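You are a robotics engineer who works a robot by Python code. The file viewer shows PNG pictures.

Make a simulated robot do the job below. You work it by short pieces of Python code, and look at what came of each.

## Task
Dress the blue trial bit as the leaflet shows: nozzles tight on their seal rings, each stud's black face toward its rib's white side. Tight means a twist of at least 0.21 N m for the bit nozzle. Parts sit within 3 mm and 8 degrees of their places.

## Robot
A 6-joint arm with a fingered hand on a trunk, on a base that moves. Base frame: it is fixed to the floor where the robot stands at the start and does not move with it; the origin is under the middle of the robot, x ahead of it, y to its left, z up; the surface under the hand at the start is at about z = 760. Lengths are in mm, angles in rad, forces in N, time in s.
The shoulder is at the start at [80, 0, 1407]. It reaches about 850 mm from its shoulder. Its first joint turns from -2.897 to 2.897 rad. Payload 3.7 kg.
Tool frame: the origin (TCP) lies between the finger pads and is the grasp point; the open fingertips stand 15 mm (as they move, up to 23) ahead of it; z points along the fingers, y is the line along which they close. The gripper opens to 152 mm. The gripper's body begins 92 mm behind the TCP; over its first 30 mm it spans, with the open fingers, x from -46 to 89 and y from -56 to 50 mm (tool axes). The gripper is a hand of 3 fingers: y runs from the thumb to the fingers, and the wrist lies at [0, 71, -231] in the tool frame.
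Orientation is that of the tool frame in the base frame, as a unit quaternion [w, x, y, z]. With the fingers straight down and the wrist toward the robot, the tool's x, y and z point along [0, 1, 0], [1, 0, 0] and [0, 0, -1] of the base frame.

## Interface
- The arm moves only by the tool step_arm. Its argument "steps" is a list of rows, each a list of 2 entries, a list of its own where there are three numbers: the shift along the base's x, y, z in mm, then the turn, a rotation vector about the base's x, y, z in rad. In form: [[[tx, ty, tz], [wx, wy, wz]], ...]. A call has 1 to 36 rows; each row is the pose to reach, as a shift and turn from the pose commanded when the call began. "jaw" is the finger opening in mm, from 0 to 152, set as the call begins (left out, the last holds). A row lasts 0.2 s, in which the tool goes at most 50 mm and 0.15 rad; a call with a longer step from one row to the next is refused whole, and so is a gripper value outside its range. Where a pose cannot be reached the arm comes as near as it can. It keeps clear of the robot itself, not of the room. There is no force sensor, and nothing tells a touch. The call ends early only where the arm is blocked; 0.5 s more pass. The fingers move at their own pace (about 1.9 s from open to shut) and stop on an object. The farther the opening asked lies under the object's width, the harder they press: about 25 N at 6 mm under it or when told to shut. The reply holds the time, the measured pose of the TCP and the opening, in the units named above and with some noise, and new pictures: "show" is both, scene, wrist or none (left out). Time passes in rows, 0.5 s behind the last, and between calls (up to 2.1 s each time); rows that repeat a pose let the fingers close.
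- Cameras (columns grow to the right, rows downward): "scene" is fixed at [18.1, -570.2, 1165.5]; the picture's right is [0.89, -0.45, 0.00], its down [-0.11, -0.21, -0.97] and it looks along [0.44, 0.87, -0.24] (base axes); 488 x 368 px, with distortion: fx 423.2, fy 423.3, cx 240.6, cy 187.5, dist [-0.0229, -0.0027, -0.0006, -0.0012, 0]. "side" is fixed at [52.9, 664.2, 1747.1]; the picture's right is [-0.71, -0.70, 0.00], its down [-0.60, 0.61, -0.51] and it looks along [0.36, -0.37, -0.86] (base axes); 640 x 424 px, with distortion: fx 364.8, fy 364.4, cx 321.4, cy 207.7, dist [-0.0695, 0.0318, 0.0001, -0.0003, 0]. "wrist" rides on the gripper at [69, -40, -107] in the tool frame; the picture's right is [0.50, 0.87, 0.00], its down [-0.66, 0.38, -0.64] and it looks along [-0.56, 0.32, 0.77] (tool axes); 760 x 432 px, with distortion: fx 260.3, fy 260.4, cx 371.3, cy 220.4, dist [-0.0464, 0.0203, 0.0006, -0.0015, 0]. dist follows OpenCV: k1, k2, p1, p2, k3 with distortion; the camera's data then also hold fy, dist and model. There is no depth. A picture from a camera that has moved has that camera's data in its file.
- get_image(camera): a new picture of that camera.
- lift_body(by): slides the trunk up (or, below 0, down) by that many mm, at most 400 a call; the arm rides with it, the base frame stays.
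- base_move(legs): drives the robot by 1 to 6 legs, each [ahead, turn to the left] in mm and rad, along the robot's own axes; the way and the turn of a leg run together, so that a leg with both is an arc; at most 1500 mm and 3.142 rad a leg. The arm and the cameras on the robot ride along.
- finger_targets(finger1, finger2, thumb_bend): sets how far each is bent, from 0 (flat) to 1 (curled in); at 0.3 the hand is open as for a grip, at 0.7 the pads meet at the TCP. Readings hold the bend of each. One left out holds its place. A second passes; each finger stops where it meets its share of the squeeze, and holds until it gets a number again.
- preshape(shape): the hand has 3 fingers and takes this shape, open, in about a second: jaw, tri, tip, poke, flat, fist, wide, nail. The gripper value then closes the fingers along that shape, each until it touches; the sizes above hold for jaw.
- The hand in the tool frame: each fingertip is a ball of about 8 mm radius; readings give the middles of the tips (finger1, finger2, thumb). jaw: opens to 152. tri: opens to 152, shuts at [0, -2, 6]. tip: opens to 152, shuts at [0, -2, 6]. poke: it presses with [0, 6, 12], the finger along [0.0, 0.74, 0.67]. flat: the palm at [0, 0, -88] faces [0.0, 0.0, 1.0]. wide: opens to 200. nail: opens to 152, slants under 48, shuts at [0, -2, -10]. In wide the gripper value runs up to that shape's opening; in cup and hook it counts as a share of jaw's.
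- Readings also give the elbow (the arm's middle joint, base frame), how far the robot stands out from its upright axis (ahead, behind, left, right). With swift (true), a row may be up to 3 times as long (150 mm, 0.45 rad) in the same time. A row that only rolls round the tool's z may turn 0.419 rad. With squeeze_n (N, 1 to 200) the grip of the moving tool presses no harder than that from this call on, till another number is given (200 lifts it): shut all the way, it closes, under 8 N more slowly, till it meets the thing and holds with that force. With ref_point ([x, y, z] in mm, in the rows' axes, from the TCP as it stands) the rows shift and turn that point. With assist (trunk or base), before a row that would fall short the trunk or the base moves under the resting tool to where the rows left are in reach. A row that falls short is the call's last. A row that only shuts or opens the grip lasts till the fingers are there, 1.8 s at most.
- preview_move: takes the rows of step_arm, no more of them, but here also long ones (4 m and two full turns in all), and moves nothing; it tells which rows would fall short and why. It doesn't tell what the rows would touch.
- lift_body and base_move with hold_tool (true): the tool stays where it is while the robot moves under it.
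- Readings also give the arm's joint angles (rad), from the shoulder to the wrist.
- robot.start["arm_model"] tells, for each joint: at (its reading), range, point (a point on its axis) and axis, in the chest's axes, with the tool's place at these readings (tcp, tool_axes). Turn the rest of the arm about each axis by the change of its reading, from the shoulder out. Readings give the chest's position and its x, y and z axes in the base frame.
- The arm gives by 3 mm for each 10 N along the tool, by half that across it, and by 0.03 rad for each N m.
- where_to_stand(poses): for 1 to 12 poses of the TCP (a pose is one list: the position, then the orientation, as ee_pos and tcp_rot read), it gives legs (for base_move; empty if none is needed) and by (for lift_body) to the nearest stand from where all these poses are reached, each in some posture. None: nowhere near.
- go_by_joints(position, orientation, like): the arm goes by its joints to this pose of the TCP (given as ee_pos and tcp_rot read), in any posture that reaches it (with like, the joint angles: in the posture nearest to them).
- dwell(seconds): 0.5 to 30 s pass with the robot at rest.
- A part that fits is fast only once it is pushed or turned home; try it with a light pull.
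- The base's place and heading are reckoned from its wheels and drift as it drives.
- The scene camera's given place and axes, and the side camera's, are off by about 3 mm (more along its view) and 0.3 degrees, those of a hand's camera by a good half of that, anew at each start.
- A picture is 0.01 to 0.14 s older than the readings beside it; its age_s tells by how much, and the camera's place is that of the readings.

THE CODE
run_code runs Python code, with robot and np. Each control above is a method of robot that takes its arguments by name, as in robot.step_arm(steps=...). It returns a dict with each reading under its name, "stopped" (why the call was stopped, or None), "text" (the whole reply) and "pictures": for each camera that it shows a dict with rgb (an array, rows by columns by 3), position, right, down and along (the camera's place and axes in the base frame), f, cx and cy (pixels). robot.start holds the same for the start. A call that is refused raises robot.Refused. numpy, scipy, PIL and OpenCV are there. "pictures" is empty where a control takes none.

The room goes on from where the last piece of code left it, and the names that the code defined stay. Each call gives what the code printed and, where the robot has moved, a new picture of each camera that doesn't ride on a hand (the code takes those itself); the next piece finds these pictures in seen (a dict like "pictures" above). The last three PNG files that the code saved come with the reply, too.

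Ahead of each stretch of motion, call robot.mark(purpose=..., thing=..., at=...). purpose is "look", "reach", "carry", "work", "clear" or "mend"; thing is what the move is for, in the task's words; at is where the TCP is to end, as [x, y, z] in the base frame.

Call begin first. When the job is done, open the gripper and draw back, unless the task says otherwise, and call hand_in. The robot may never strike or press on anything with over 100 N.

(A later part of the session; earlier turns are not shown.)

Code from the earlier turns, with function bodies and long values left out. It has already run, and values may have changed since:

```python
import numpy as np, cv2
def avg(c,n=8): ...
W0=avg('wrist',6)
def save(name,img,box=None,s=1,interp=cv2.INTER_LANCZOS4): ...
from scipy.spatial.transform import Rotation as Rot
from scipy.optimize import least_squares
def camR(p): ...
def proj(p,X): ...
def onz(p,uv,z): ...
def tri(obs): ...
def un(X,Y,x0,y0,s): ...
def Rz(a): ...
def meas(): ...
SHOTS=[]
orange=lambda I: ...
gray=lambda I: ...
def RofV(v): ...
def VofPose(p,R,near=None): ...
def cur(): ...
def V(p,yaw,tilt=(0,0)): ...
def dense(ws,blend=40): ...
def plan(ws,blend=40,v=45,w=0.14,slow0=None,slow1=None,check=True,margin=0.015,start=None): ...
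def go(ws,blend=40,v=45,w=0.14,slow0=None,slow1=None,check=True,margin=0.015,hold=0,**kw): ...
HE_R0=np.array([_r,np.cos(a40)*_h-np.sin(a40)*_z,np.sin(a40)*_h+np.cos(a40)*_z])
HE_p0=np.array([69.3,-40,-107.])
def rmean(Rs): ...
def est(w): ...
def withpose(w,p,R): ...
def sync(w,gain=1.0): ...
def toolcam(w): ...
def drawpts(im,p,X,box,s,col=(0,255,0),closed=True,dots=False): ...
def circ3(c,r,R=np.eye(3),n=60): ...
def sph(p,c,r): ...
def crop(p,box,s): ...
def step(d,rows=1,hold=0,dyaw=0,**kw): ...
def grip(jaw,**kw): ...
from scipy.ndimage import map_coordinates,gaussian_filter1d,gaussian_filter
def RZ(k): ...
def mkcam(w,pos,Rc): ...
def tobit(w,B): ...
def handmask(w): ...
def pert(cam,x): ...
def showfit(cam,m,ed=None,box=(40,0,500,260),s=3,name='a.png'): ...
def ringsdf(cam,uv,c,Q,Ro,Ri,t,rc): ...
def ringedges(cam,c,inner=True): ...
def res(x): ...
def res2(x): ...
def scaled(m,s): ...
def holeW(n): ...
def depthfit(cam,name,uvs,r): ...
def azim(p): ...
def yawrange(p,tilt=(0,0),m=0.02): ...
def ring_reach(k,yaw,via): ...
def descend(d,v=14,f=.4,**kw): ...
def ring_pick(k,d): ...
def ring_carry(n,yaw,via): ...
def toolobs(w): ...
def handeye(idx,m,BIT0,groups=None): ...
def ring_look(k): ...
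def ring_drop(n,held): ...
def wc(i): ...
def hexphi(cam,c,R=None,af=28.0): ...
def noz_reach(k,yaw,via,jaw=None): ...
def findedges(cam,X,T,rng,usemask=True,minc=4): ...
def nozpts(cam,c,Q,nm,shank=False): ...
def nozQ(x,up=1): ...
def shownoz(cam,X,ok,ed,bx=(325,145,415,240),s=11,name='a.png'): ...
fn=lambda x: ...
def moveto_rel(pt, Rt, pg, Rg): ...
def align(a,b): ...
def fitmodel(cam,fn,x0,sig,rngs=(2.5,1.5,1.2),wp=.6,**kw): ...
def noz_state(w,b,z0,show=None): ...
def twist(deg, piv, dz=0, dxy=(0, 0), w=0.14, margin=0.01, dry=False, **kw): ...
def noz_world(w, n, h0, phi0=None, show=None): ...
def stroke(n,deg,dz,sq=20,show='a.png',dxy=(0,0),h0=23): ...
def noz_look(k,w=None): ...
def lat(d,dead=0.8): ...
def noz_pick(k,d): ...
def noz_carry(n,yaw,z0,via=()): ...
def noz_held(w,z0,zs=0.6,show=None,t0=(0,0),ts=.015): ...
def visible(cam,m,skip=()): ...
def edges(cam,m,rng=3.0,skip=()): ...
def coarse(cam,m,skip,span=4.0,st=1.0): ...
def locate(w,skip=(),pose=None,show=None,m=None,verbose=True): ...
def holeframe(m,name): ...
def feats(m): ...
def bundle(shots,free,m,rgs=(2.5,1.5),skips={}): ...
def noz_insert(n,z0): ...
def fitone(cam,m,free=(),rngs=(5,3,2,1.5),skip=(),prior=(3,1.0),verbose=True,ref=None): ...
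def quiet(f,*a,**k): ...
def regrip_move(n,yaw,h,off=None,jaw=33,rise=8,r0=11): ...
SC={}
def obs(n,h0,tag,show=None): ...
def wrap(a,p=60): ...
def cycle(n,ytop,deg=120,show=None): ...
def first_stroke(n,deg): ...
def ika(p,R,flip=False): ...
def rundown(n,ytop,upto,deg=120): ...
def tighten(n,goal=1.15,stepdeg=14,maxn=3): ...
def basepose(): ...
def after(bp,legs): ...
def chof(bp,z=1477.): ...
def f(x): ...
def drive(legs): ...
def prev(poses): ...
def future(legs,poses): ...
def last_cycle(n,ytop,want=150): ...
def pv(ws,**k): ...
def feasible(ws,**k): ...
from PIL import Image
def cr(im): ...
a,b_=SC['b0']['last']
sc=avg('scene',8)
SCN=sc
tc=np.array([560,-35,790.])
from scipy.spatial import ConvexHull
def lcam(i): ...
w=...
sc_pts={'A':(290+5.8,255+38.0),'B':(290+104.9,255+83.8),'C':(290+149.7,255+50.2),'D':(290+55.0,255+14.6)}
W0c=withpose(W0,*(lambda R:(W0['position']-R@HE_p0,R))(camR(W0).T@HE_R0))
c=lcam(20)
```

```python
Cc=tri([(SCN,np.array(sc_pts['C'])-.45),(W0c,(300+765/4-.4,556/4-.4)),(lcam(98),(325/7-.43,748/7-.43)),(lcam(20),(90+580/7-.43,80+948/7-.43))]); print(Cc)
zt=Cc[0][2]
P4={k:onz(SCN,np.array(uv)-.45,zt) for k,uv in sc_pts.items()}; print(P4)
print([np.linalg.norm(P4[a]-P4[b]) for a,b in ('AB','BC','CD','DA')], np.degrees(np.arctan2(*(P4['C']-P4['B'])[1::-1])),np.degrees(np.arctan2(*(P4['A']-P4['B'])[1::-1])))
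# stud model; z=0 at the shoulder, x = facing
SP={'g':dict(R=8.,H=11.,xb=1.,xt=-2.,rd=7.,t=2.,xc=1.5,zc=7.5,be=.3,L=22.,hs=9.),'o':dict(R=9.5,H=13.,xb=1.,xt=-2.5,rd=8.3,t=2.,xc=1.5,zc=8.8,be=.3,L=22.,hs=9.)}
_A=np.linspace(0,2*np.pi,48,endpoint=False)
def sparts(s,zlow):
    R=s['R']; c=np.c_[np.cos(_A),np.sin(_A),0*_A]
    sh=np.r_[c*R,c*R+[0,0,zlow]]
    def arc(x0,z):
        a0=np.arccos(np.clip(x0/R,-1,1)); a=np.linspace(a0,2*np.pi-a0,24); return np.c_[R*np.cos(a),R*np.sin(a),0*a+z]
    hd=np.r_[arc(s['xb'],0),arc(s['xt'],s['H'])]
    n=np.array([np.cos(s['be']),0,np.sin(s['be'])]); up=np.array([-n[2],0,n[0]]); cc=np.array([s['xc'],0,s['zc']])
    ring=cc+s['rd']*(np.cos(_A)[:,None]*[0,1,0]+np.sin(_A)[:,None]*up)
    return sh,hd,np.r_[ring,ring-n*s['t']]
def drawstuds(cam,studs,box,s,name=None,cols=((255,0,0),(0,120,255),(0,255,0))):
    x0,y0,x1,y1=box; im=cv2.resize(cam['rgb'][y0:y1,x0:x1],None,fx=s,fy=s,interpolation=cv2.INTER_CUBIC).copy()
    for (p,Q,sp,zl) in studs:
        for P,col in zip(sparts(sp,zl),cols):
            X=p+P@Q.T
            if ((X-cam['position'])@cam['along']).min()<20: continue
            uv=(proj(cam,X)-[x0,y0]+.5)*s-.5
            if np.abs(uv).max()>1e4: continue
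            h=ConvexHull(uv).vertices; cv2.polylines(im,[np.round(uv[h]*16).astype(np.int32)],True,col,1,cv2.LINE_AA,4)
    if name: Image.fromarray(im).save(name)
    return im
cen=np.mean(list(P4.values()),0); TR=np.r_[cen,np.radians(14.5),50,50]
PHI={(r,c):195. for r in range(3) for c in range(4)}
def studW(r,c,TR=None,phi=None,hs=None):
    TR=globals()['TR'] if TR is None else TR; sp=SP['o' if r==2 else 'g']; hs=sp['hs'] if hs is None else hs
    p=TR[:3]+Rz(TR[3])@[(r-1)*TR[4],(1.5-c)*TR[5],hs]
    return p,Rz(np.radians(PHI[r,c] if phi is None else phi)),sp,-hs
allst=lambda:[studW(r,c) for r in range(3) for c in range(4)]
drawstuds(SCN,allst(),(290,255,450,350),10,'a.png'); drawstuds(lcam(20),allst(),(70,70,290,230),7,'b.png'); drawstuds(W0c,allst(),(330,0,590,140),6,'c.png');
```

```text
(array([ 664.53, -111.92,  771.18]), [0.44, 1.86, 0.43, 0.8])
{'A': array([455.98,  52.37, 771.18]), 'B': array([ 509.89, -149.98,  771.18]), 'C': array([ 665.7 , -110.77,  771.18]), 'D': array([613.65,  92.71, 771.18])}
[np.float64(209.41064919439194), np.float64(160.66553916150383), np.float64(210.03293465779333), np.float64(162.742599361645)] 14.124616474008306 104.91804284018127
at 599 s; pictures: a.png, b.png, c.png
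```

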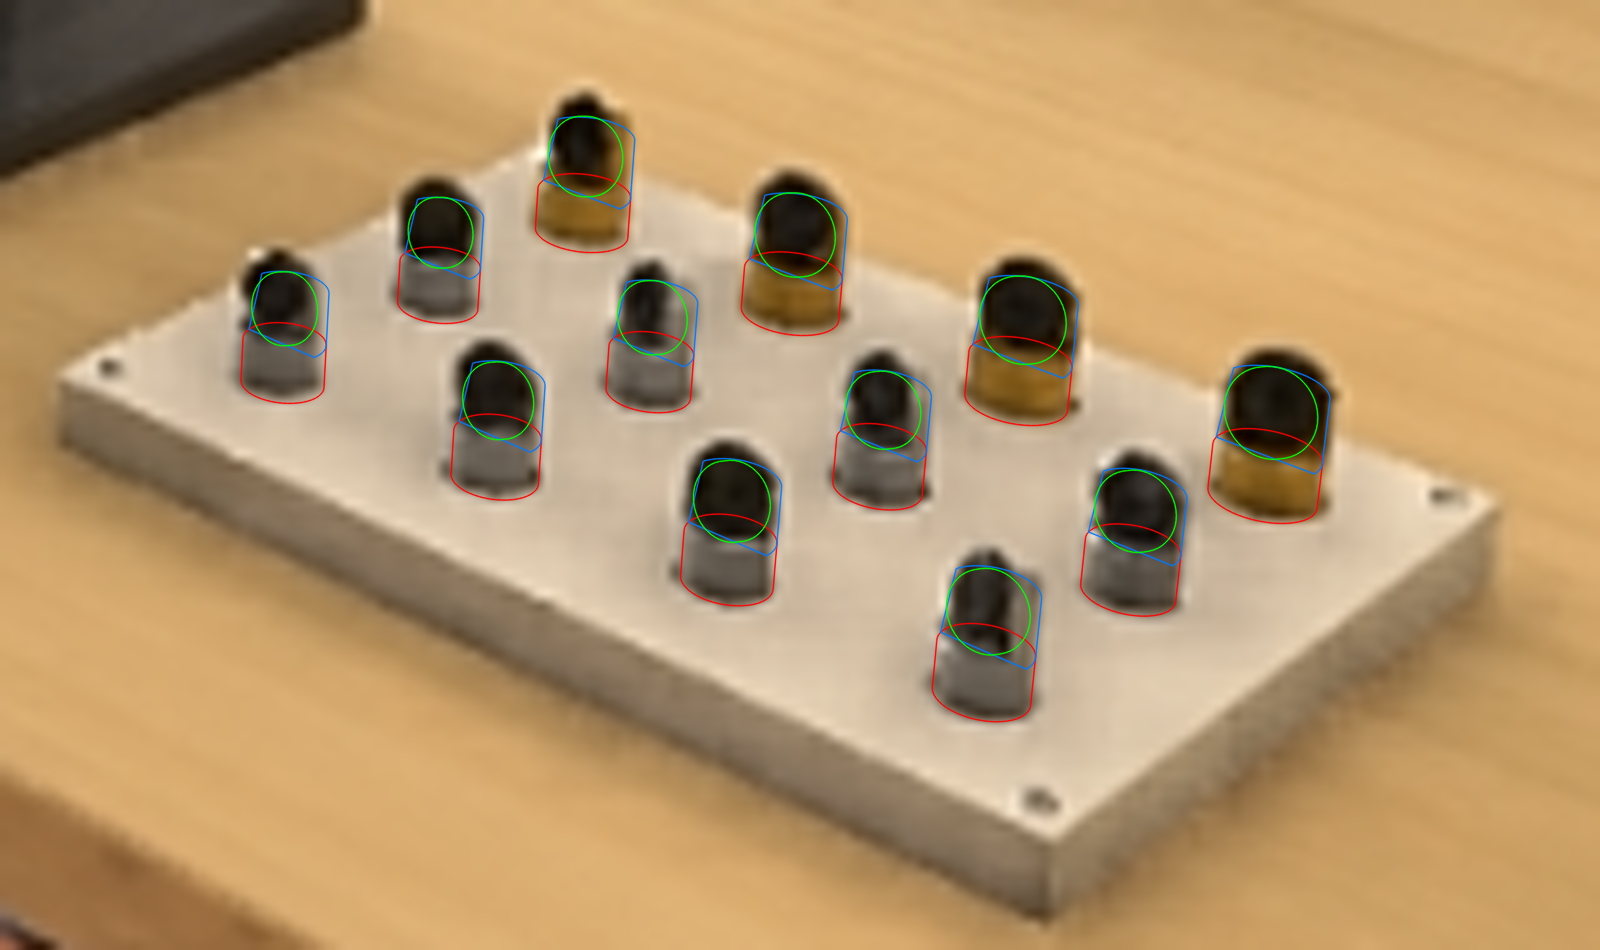

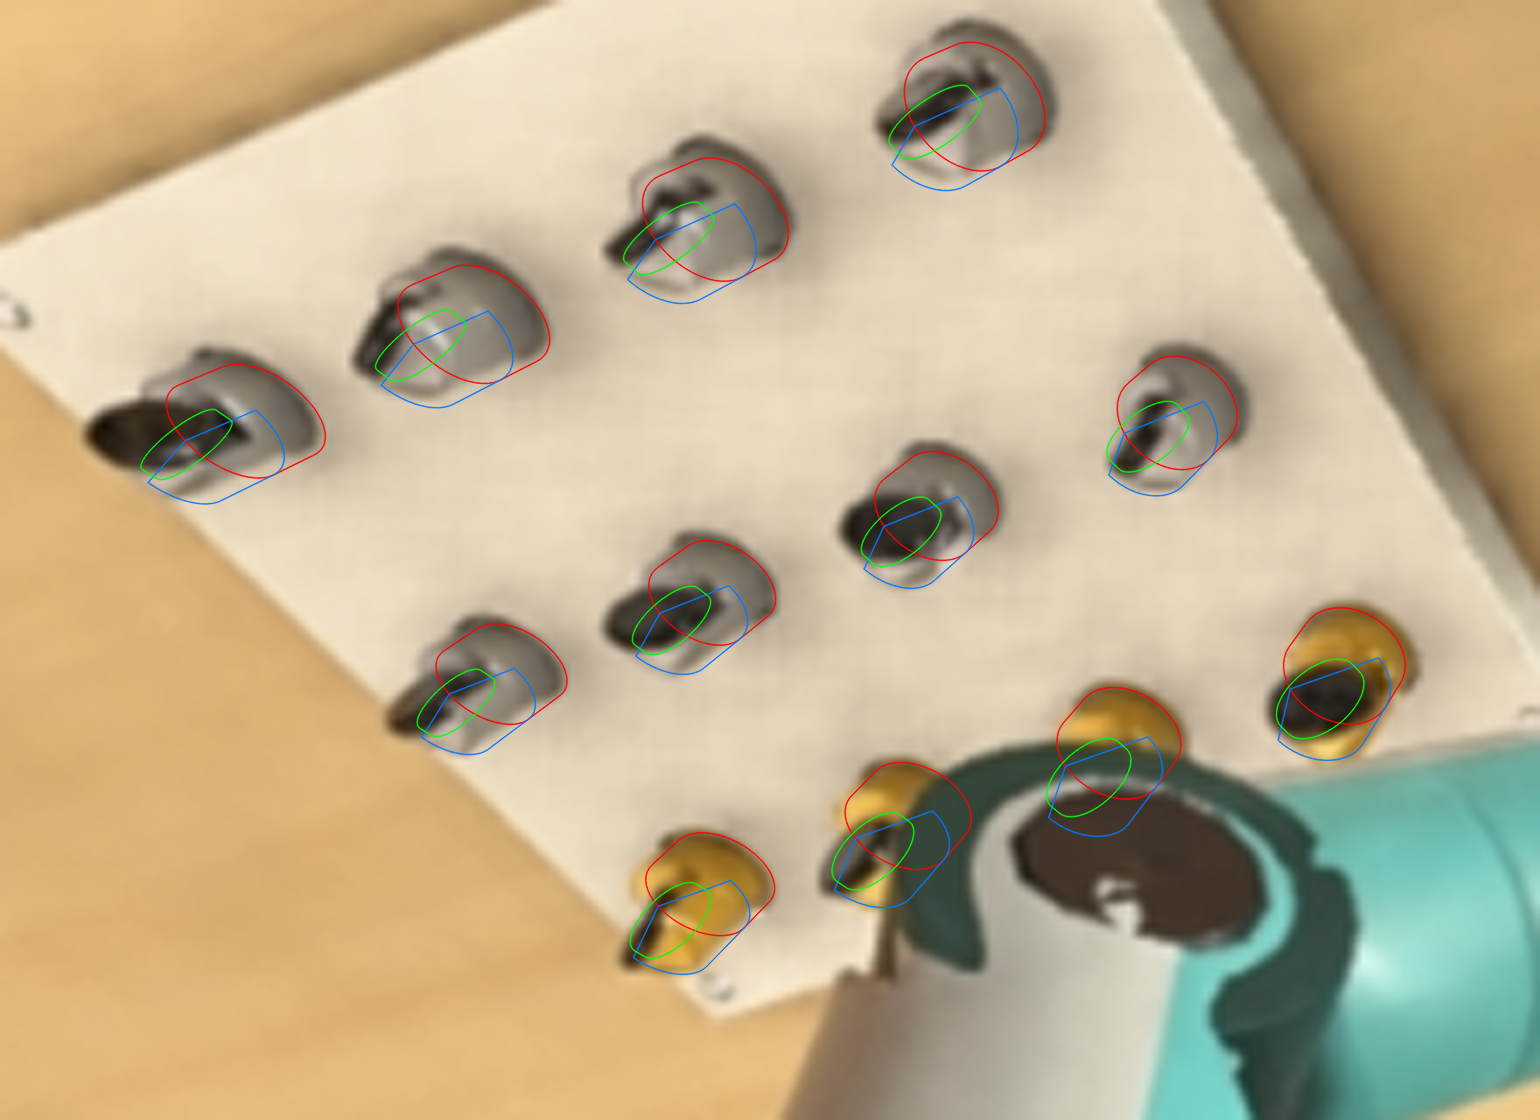

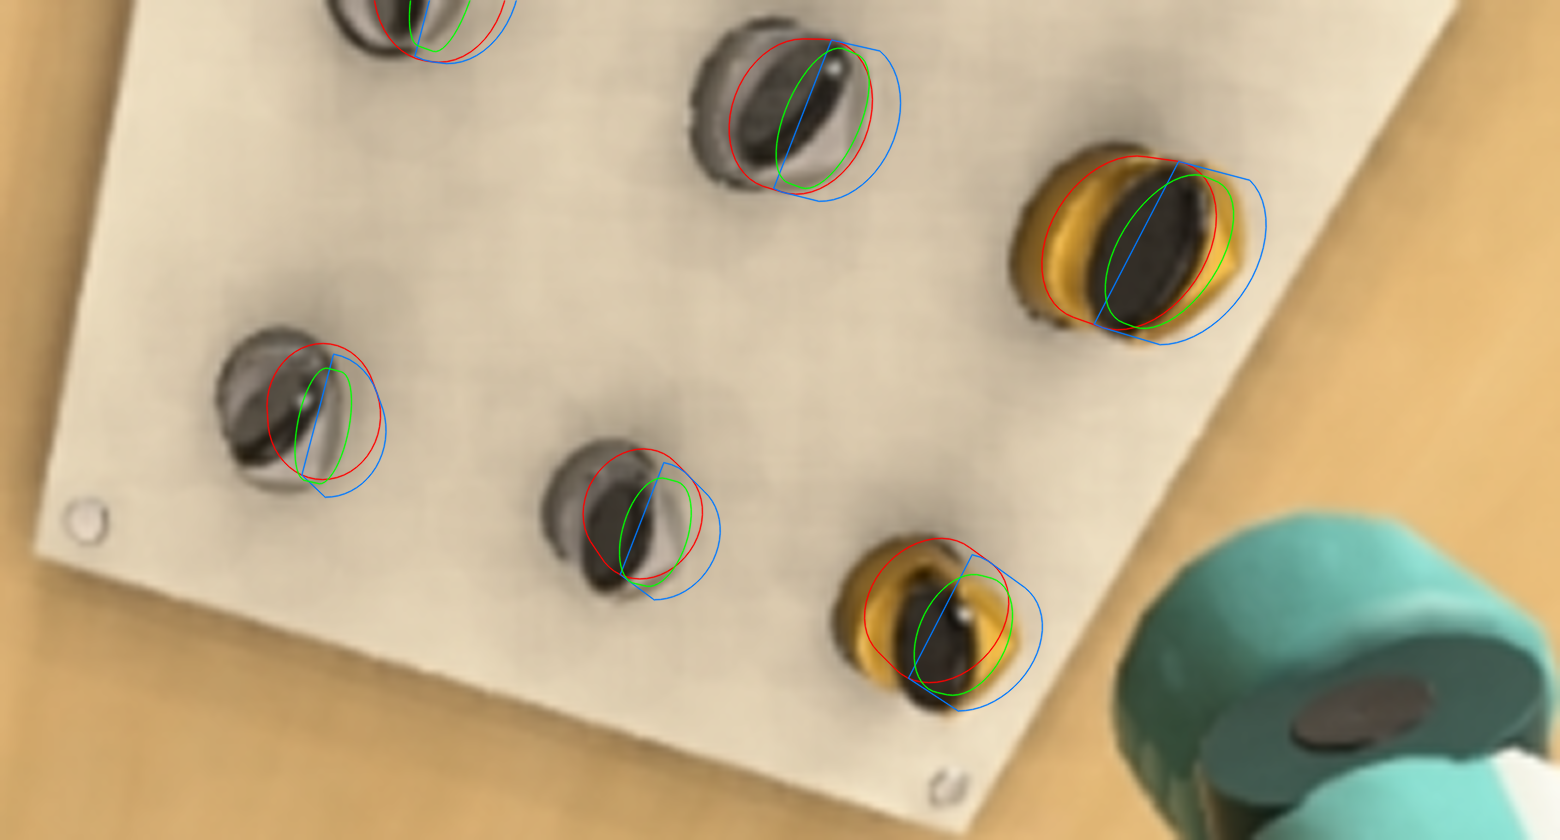

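```python
def pcam(c,d):
    o=dict(c); o['position']=c['position']+d[:3]; Rm=camR(c)@Rot.from_rotvec(d[3:6]).as_matrix().T; o['right'],o['down'],o['along']=Rm; return o
from scipy.ndimage import spline_filter
def edges2d(cam,uv,n,rng,minc=4,pol=None):
    if 'spl' not in cam: cam['spl']=[spline_filter(cam['rgb'][...,c].astype(np.float32),3,mode='nearest') for c in range(3)]
    Hh,Ww=cam['rgb'].shape[:2]; ui=np.clip(np.round(uv).astype(int),0,[Ww-1,Hh-1]); ok=(uv[:,0]>3)&(uv[:,0]<Ww-4)&(uv[:,1]>3)&(uv[:,1]<Hh-4)
    if cam.get('mask') is not None: ok&=~cam['mask'][ui[:,1],ui[:,0]]
    s=np.arange(-rng-1,rng+1.01,0.1); S=uv[:,None]+s[None,:,None]*n[:,None]
    pr=np.stack([map_coordinates(cam['spl'][c],[S[...,1],S[...,0]],order=3,mode='nearest',prefilter=False) for c in range(3)],-1)
    G=gaussian_filter1d(pr,4,axis=1,order=1,mode='nearest')*10; g=np.linalg.norm(G,axis=-1)/np.sqrt(3)
    if pol is not None: g=np.where((G.mean(-1)*pol[:,None]>=0),g,0)
    g[:,:10]=0; g[:,-10:]=0; j=(g*np.exp(-.5*(s/(1.3*rng))**2)).argmax(1)
    for _ in range(4):
        r=np.arange(len(j)); j=np.clip(j+(g[r,np.minimum(j+1,len(s)-1)]>g[r,j])-(g[r,j-1]>g[r,j]).astype(int),1,len(s)-2)
    ok&=(j>10)&(j<len(s)-11)&(g[np.arange(len(j)),j]>minc); return ok,uv+s[j][:,None]*n
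def inpoly(eq,uv,m=0): return (uv@eq[:,:2].T+eq[:,2]).max(1)<m
def sil(cam,p,Q,sp,zl,ds=1.3,parts=(0,1,2),base=True):
    # visible outline samples: (vertex i, vertex j, fraction, normal, part), vertices numbered over all parts
    P=sparts(sp,zl); off=np.cumsum([0]+[len(a) for a in P]); X=p+np.vstack(P)@Q.T
    if ((X-cam['position'])@cam['along']).min()<30: return None
    uv=proj(cam,X); Hh,Ww=cam['rgb'].shape[:2]
    if uv.max(0).min()<0 or uv[:,0].min()>Ww or uv[:,1].min()>Hh or np.abs(uv).max()>3000: return None
    Hs=[ConvexHull(uv[off[k]:off[k+1]]) for k in range(3)]
    cl=Q.T@(cam['position']-p); front=(cl-[sp['xc'],0,sp['zc']])@[np.cos(sp['be']),0,np.sin(sp['be'])]>-sp['t']
    out=[]
    for k in parts:
        h=Hs[k].vertices+off[k]; a=uv[h]; b=uv[np.roll(h,-1)]; l=np.linalg.norm(b-a,axis=1); cs=np.r_[0,np.cumsum(l)]
        s=np.arange(0,cs[-1],ds); e=np.searchsorted(cs,s,'right')-1; f=(s-cs[e])/l[e]; pt=a[e]+(b-a)[e]*f[:,None]; t=((b-a)/l[:,None])[e]; n=np.c_[t[:,1],-t[:,0]]
        I=lambda q,m:inpoly(Hs[q].equations,pt,m)
        i,j=h[e],np.roll(h,-1)[e]
        if k==0:
            ok=~I(1,-.05)&~I(2,1.)
            if not base: ok&=~((i>=48)&(j>=48))
        elif k==1: ok=~I(0,-.05)&~I(2,1.)
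        else: ok=np.ones(len(s),bool) if front else ~I(1,.3)
        out.append((i[ok],j[ok],f[ok],n[ok],np.full(ok.sum(),k)))
    return [np.concatenate(z) for z in zip(*out)]
def silpts(S,p,Q,sp,zl):
    X=p+np.vstack(sparts(sp,zl))@Q.T; return X[S[0]]*(1-S[2])[:,None]+X[S[1]]*S[2][:,None]
def trayedge(TR,size=(160,210)):
    a,b=size[0]/2,size[1]/2; C=np.array([[-a,-b,0],[a,-b,0],[a,b,0],[-a,b,0]]); s=np.linspace(.04,.96,30)[:,None]
    X=np.vstack([C[k]+(C[(k+1)%4]-C[k])*s for k in range(4)]); T=np.repeat([un(C[(k+1)%4]-C[k]) for k in range(4)],30,0)
    return TR[:3]+X@Rz(TR[3]).T,T@Rz(TR[3]).T
rob=lambda e,c=.35:np.sign(e)*c*np.sqrt(np.log1p((e/c)**2))
def widemask(c):
    m=handmask(c); return cv2.dilate(m.astype(np.uint8),np.ones((7,7),np.uint8))>0
SCN['mask']=None; W0c['mask']=widemask(W0c)
VW=[SCN,W0c]+[lcam(i) for i in (12,20,24,98,99)]
for c in VW[2:]: c['mask']=widemask(c)
def traybundle(VW,TR,D,rngs=(6,4,2.5,1.5)):
    sig=[np.r_[3,3,3,.005,.005,.005],np.r_[1.5,1.5,1.5,.006,.006,.006]]+[np.r_[.5,.5,.5,.003,.003,.003]]*(len(VW)-2)
    for rg in rngs:
        X,T=trayedge(TR); obs_=[]
        for c,d in zip(VW,D):
            cc=pcam(c,d); uv=proj(cc,X); t=proj(cc,X+.1*T)-uv; t/=np.linalg.norm(t,axis=1,keepdims=True); n=np.c_[-t[:,1],t[:,0]]
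            ok,pt=edges2d(c,uv,n,rg); obs_.append((ok,pt[ok],n[ok]))
        def F(x):
            tr=np.r_[x[:4],TR[4:]]; X,_=trayedge(tr); r=[]
            for k,c in enumerate(VW):
                d=x[4+6*k:10+6*k]; ok,pt,n=obs_[k]; r+=[rob(((proj(pcam(c,d),X[ok])-pt)*n).sum(1),max(.35,rg/4)),d/sig[k]*.6]
            return np.concatenate(r)
        r=least_squares(F,np.r_[TR[:4],np.ravel(D)],x_scale=np.r_[1,1,1,.005,np.tile([1,1,1,.003,.003,.003],len(VW))]); TR=np.r_[r.x[:4],TR[4:]]; D=r.x[4:].reshape(-1,6)
    print(TR,np.median(np.abs(r.fun)),[int(o[0].sum()) for o in obs_]); print((D*[1,1,1,1e3,1e3,1e3]).round(1)); return TR,D
TR,DV=traybundle(VW,TR,np.zeros((len(VW),6)))
for k in SP: SP[k].update(rd=SP[k]['R']-.1,zc=SP[k]['R']+1.3,hs=10.,H=SP[k]['R']*1.45)
VC=[pcam(c,d) for c,d in zip(VW,DV)]
def darkscore(c,st):
    p,Q,sp,zl=st; S=sil(c,p,Q,sp,zl,parts=(2,))
    if S is None or len(S[0])<5: return 0
    uv=proj(c,silpts(S,p,Q,sp,zl)); 
    if 'g' not in c: c['g']=np.log(c['rgb'].astype(np.float32).max(2)+10)
    f=lambda u:map_coordinates(c['g'],[u[:,1],u[:,0]],order=1,mode='nearest')
    return np.mean(f(uv+1.2*S[3])-f(uv-1.0*S[3]))
for r in range(3):
    for c_ in range(4):
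        ph=np.arange(130,265,4); sc_=[sum(darkscore(c,studW(r,c_,phi=a)) for c in VC) for a in ph]; PHI[r,c_]=float(ph[np.argmax(sc_)])
print(PHI)
drawstuds(VC[0],allst(),(290,255,450,350),10,'a.png'); drawstuds(VC[3],allst(),(70,70,290,230),7,'b.png'); drawstuds(VC[1],allst(),(330,0,590,140),6,'c.png');
```

```text
Traceback (most recent call last):
  File "code102", line 64, in <module>
    TR,DV=traybundle(VW,TR,np.zeros((len(VW),6)))
          ~~~~~~~~~~^^^^^^^^^^^^^^^^^^^^^^^^^^^^^
  File "code102", line 53, in traybundle
    X,T=trayedge(TR); obs_=[]
        ~~~~~~~~^^^^
  File "code102", line 42, in trayedge
    X=np.vstack([C[k]+(C[(k+1)%4]-C[k])*s for k in range(4)]); T=np.repeat([un(C[(k+1)%4]-C[k]) for k in range(4)],30,0)
                                                                            ~~^^^^^^^^^^^^^^^^^
TypeError: un() missing 4 required positional arguments: 'Y', 'x0', 'y0', and 's'
at 599 s; pictures: none, as the robot has not moved
```

```python
unit=lambda a:np.array(a,float)/np.linalg.norm(a)
def trayedge(TR,size=(160,210)):
    a,b=size[0]/2,size[1]/2; C=np.array([[-a,-b,0],[a,-b,0],[a,b,0],[-a,b,0]]); s=np.linspace(.04,.96,30)[:,None]
    X=np.vstack([C[k]+(C[(k+1)%4]-C[k])*s for k in range(4)]); T=np.repeat([unit(C[(k+1)%4]-C[k]) for k in range(4)],30,0)
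    return TR[:3]+X@Rz(TR[3]).T,T@Rz(TR[3]).T
TR,DV=traybundle(VW,TR,np.zeros((len(VW),6)))
for k in SP: SP[k].update(rd=SP[k]['R']-.1,zc=SP[k]['R']+1.3,hs=10.,H=SP[k]['R']*1.45)
VC=[pcam(c,d) for c,d in zip(VW,DV)]
def darkscore(c,st):
    p,Q,sp,zl=st; S=sil(c,p,Q,sp,zl,parts=(2,))
    if S is None or len(S[0])<5: return 0
    uv=proj(c,silpts(S,p,Q,sp,zl)); 
    if 'g' not in c: c['g']=np.log(c['rgb'].astype(np.float32).max(2)+10)
    f=lambda u:map_coordinates(c['g'],[u[:,1],u[:,0]],order=1,mode='nearest')
    return np.mean(f(uv+1.2*S[3])-f(uv-1.0*S[3]))
for r in range(3):
    for c_ in range(4):
        ph=np.arange(130,265,4); sc_=[sum(darkscore(c,studW(r,c_,phi=a)) for c in VC) for a in ph]; PHI[r,c_]=float(ph[np.argmax(sc_)])
print(PHI)
drawstuds(VC[0],allst(),(290,255,450,350),10,'a.png'); drawstuds(VC[3],allst(),(70,70,290,230),7,'b.png'); drawstuds(VC[1],allst(),(330,0,590,140),6,'c.png');
```

```text
[558.41 -24.87 776.49   0.25  50.    50.  ] 0.09993843281487838 [114, 55, 95, 94, 81, 61, 65]
[[ 3.3  7.8  1.  -0.5 -0.4  2.3]
 [ 1.4  2.9 -1.2  9.8 -5.3  4.8]
 [-0.7  0.5  0.3 -2.9  1.4 -1.9]
 [ 0.1 -0.4 -0.1  0.2  0.3 -0.1]
 [ 0.2 -0.4 -0.1  0.2  0.7  0.2]
 [ 0.1 -0.1 -0.  -0.1 -0.7 -0.2]
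 [ 0.1 -0.1 -0.  -0.3 -0.8 -0.6]]
{(0, 0): 206.0, (0, 1): 202.0, (0, 2): 234.0, (0, 3): 162.0, (1, 0): 226.0, (1, 1): 166.0, (1, 2): 178.0, (1, 3): 206.0, (2, 0): 182.0, (2, 1): 198.0, (2, 2): 202.0, (2, 3): 222.0}
at 599 s; pictures: a.png, b.png, c.png
```

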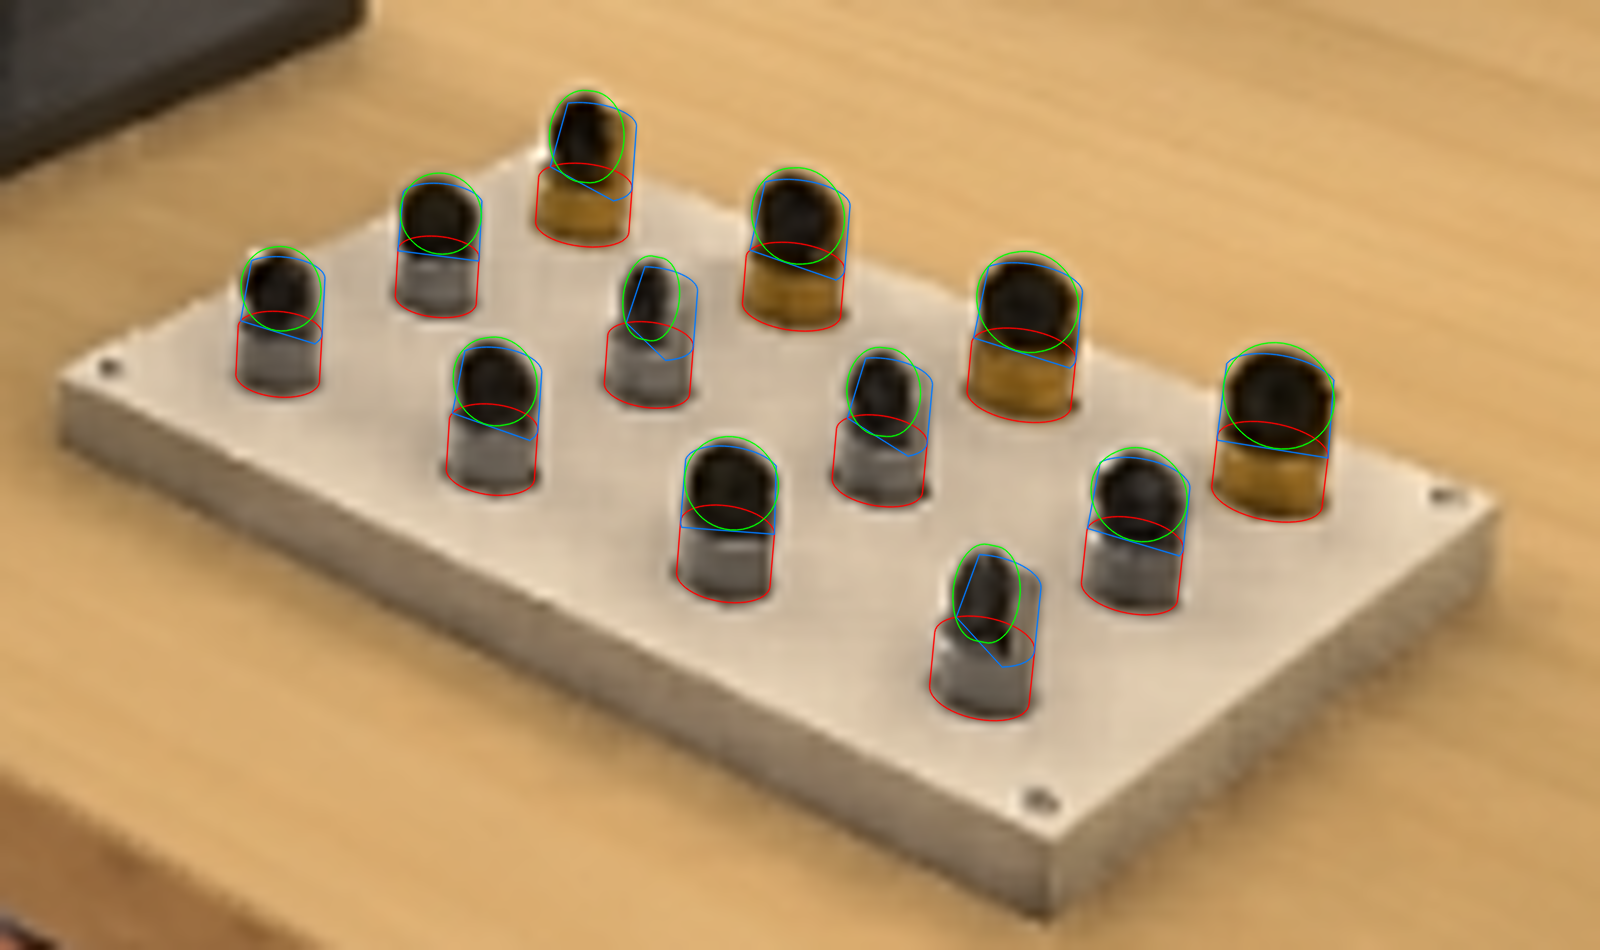

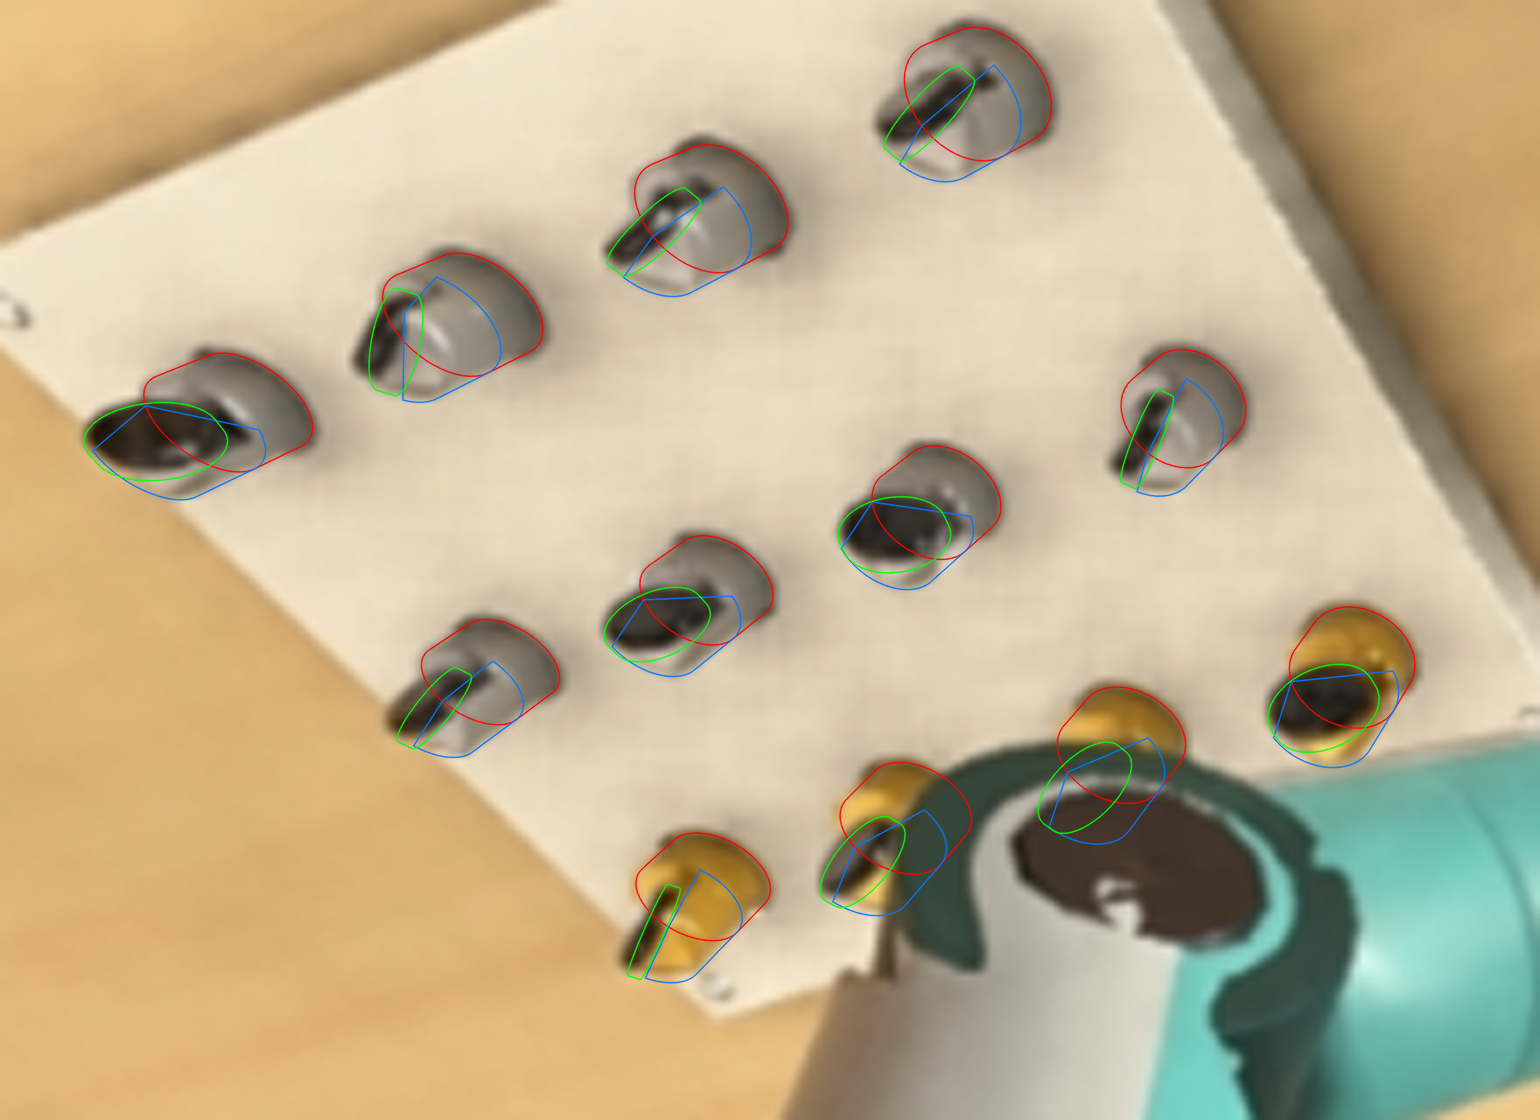

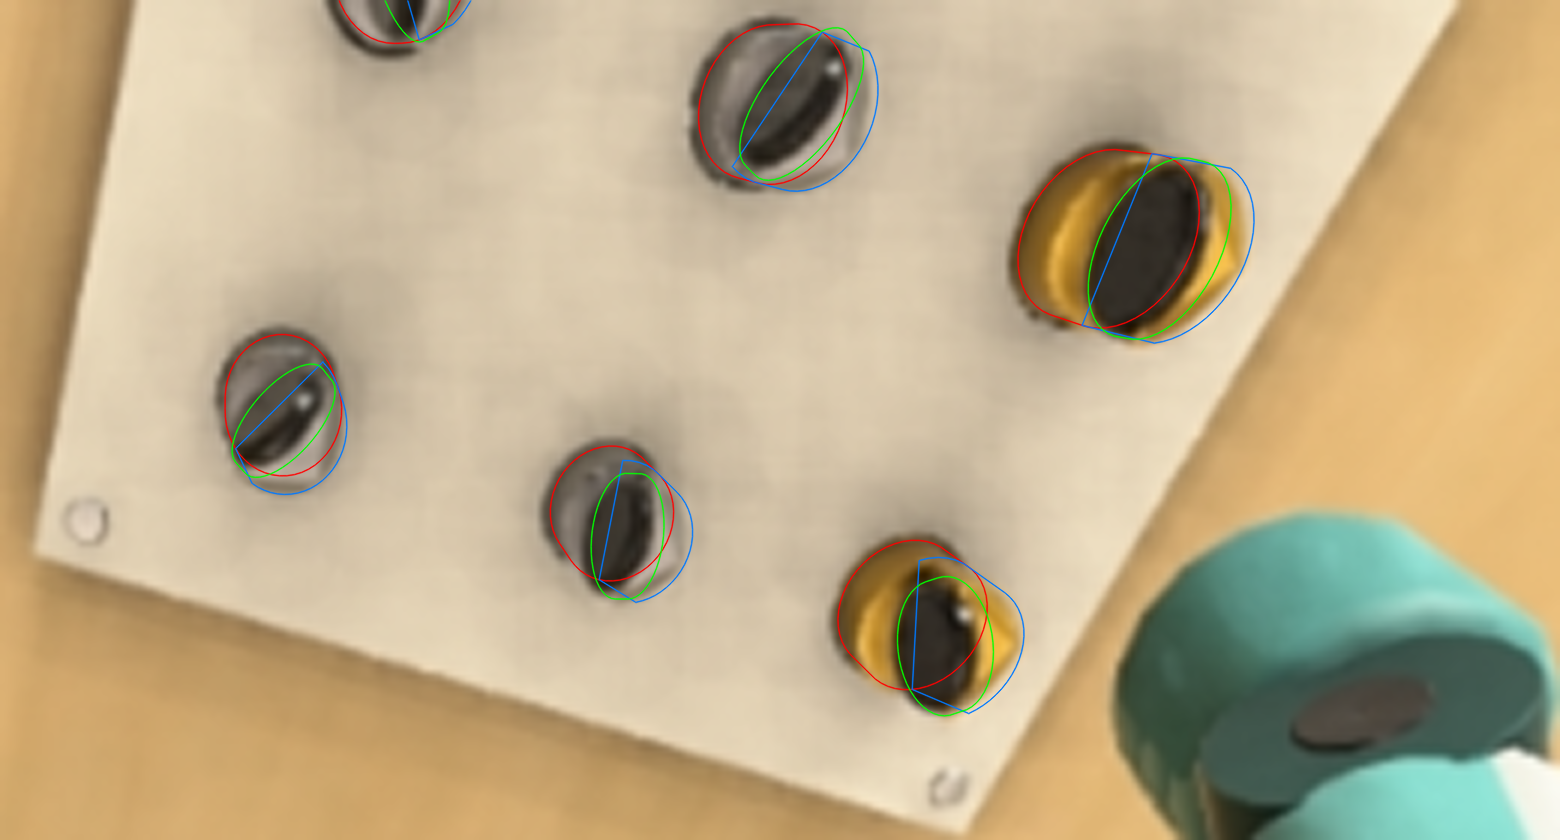

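```python
def sparts(s,zlow):
    R=s['R']; c=np.c_[np.cos(_A),np.sin(_A),0*_A]
    sh=np.r_[c*R,c*R+[0,0,zlow]]
    def arc(x0,z,sl=0):
        a0=np.arccos(np.clip(x0/R,-1,1)); a=np.linspace(a0,2*np.pi-a0,24); return np.c_[R*np.cos(a),R*np.sin(a),z+sl*(R*np.cos(a)-x0)]
    hd=np.r_[arc(s['xb'],0),arc(s['xt'],s['H'],s['sl'])]
    n=np.array([np.cos(s['be']),0,np.sin(s['be'])]); up=np.array([-n[2],0,n[0]]); cc=np.array([s['xc'],0,s['zc']])
    ring=cc+s['rd']*(np.cos(_A)[:,None]*[0,1,0]+np.sin(_A)[:,None]*up)
    return sh,hd,np.r_[ring,ring-n*s['t']]
for k in SP: SP[k].update(sl=.1,xc=2.5,be=.26,xb=2.)
SK=['R','H','xb','xt','sl','rd','t','xc','zc','be','hs']; SS=np.array([.3,2,1,1.5,.3,1,1,2,2,.15,2])
KEYS=[(r,c) for r in range(3) for c in range(4)]
def studbundle(VW,DV,sig,rngs=(2,1.5,1.2),gone=None,fitshape=True,base=False):
    global TR
    nv=len(VW); SP0={k:np.array([SP[k][q] for q in SK]) for k in 'go'}; sx=np.r_[[1,1,1,.005],[4]*12,SS,SS,np.tile([1,1,1,.003,.003,.003],nv)]
    def unpack(x):
        sp={k:dict(SP[k],**dict(zip(SK,x[16+11*i:27+11*i]))) for i,k in enumerate('go')}; tr=np.r_[x[:4],TR[4:]]; st={}
        for i,(r,c) in enumerate(KEYS):
            s=sp['o' if r==2 else 'g']; st[r,c]=(tr[:3]+Rz(tr[3])@[(r-1)*50,(1.5-c)*50,s['hs']],Rz(np.radians(x[4+i])),s,-s['hs'])
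        return tr,sp,st,x[38:].reshape(-1,6)
    x=np.r_[TR[:4],[PHI[k] for k in KEYS],SP0['g'],SP0['o'],np.ravel(DV)]
    for rg in rngs:
        tr,sp,st,D=unpack(x); O=[]
        for v,(c,d) in enumerate(zip(VW,D)):
            cc=pcam(c,d); X,T=trayedge(tr); uv=proj(cc,X); t=proj(cc,X+.1*T)-uv; t/=np.linalg.norm(t,axis=1,keepdims=True); n=np.c_[-t[:,1],t[:,0]]
            ok,pt=edges2d(c,uv,n,rg); ok&=(X-cc['position'])@cc['along']>30; o=dict(tray=(ok,pt[ok],n[ok]),st=[])
            for k in KEYS:
                if gone and k in gone[v]: continue
                S=sil(cc,*st[k],base=base)
                if S is None or len(S[0])<3: continue
                uv=proj(cc,silpts(S,*st[k])); ok,pt=edges2d(c,uv,S[3],rg,pol=(S[4]==2)*1.)
                if ok.sum()>3: o['st'].append((k,[a[ok] for a in S],pt[ok]))
            O.append(o)
        def F(x):
            tr,sp,st,D=unpack(x); XT,_=trayedge(tr); VX={k:st[k][0]+np.vstack(sparts(st[k][2],st[k][3]))@st[k][1].T for k in KEYS}; r=[]
            for v,c in enumerate(VW):
                ok,pt,n=O[v]['tray']; X=[XT[ok]]; P=[pt]; N=[n]
                for k,S,pt in O[v]['st']: X.append(VX[k][S[0]]*(1-S[2])[:,None]+VX[k][S[1]]*S[2][:,None]); P.append(pt); N.append(S[3])
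                r+=[rob(((proj(pcam(c,D[v]),np.vstack(X))-np.vstack(P))*np.vstack(N)).sum(1)),D[v]/sig[v]*.8]
            w=1 if fitshape else 300
            return np.concatenate(r+[(x[16:27]-SP0['g'])/SS*w,(x[27:38]-SP0['o'])/SS*w])
        r=least_squares(F,x,x_scale=sx,max_nfev=8); x=r.x
    TR,sp,st,D=unpack(x); SP.update(sp)
    for i,k in enumerate(KEYS): PHI[k]=float(x[4+i])
    print(TR,'mad',np.median(np.abs(r.fun)),len(r.fun)); print((D*[1,1,1,1e3,1e3,1e3]).round(1))
    for k in 'go': print(k,{q:round(float(SP[k][q]),2) for q in SK})
    print(np.round([PHI[k] for k in KEYS],1).reshape(3,4)); return D
SG=[np.r_[4,4,4,.005,.005,.005],np.r_[1.5,1.5,1.5,.008,.008,.008]]+[np.r_[.5,.5,.5,.002,.002,.002]]*5
import time; t0=time.time(); DV=studbundle(VW,DV,SG,rngs=(2,1.5,1.2,1.2)); print(time.time()-t0)
VC=[pcam(c,d) for c,d in zip(VW,DV)]
drawstuds(VC[5],allst(),(0,0,220,130),7,'a.png'); drawstuds(VC[3],allst(),(70,70,290,230),7,'b.png'); drawstuds(VC[1],allst(),(330,0,590,140),6,'c.png');
```

```text
[558.38 -25.37 775.89   0.25  50.    50.  ] mad 0.177466291924348 4309
[[ 2.9  8.  -0.6  0.3 -0.9  1.1]
 [ 2.6  3.6 -0.7  6.4 -0.8  5. ]
 [-0.7  0.7  0.3 -2.6  1.8 -2.4]
 [ 0.  -0.3  0.   0.2  0.7  0.6]
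 [ 0.1 -0.3 -0.1  0.4  0.8  0.6]
 [ 0.1 -0.3 -0.1  0.1  0.1  0.1]
 [ 0.1 -0.3 -0.1 -0.5  0.4 -0.1]]
g {'R': 8.05, 'H': 9.36, 'xb': 2.02, 'xt': -2.94, 'sl': -0.22, 'rd': 7.01, 't': 2.11, 'xc': 2.42, 'zc': 8.82, 'be': 0.32, 'hs': 10.72}
o {'R': 9.51, 'H': 10.76, 'xb': 2.02, 'xt': -2.33, 'sl': -0.12, 'rd': 8.54, 't': 1.81, 'xc': 2.2, 'zc': 9.68, 'be': 0.31, 'hs': 11.15}
[[191.3 199.4 224.9 159.8]
 [216.5 162.1 174.5 191.9]
 [176.4 193.  201.1 214.9]]
17.060808897018433
at 599 s; pictures: a.png, b.png, c.png
```

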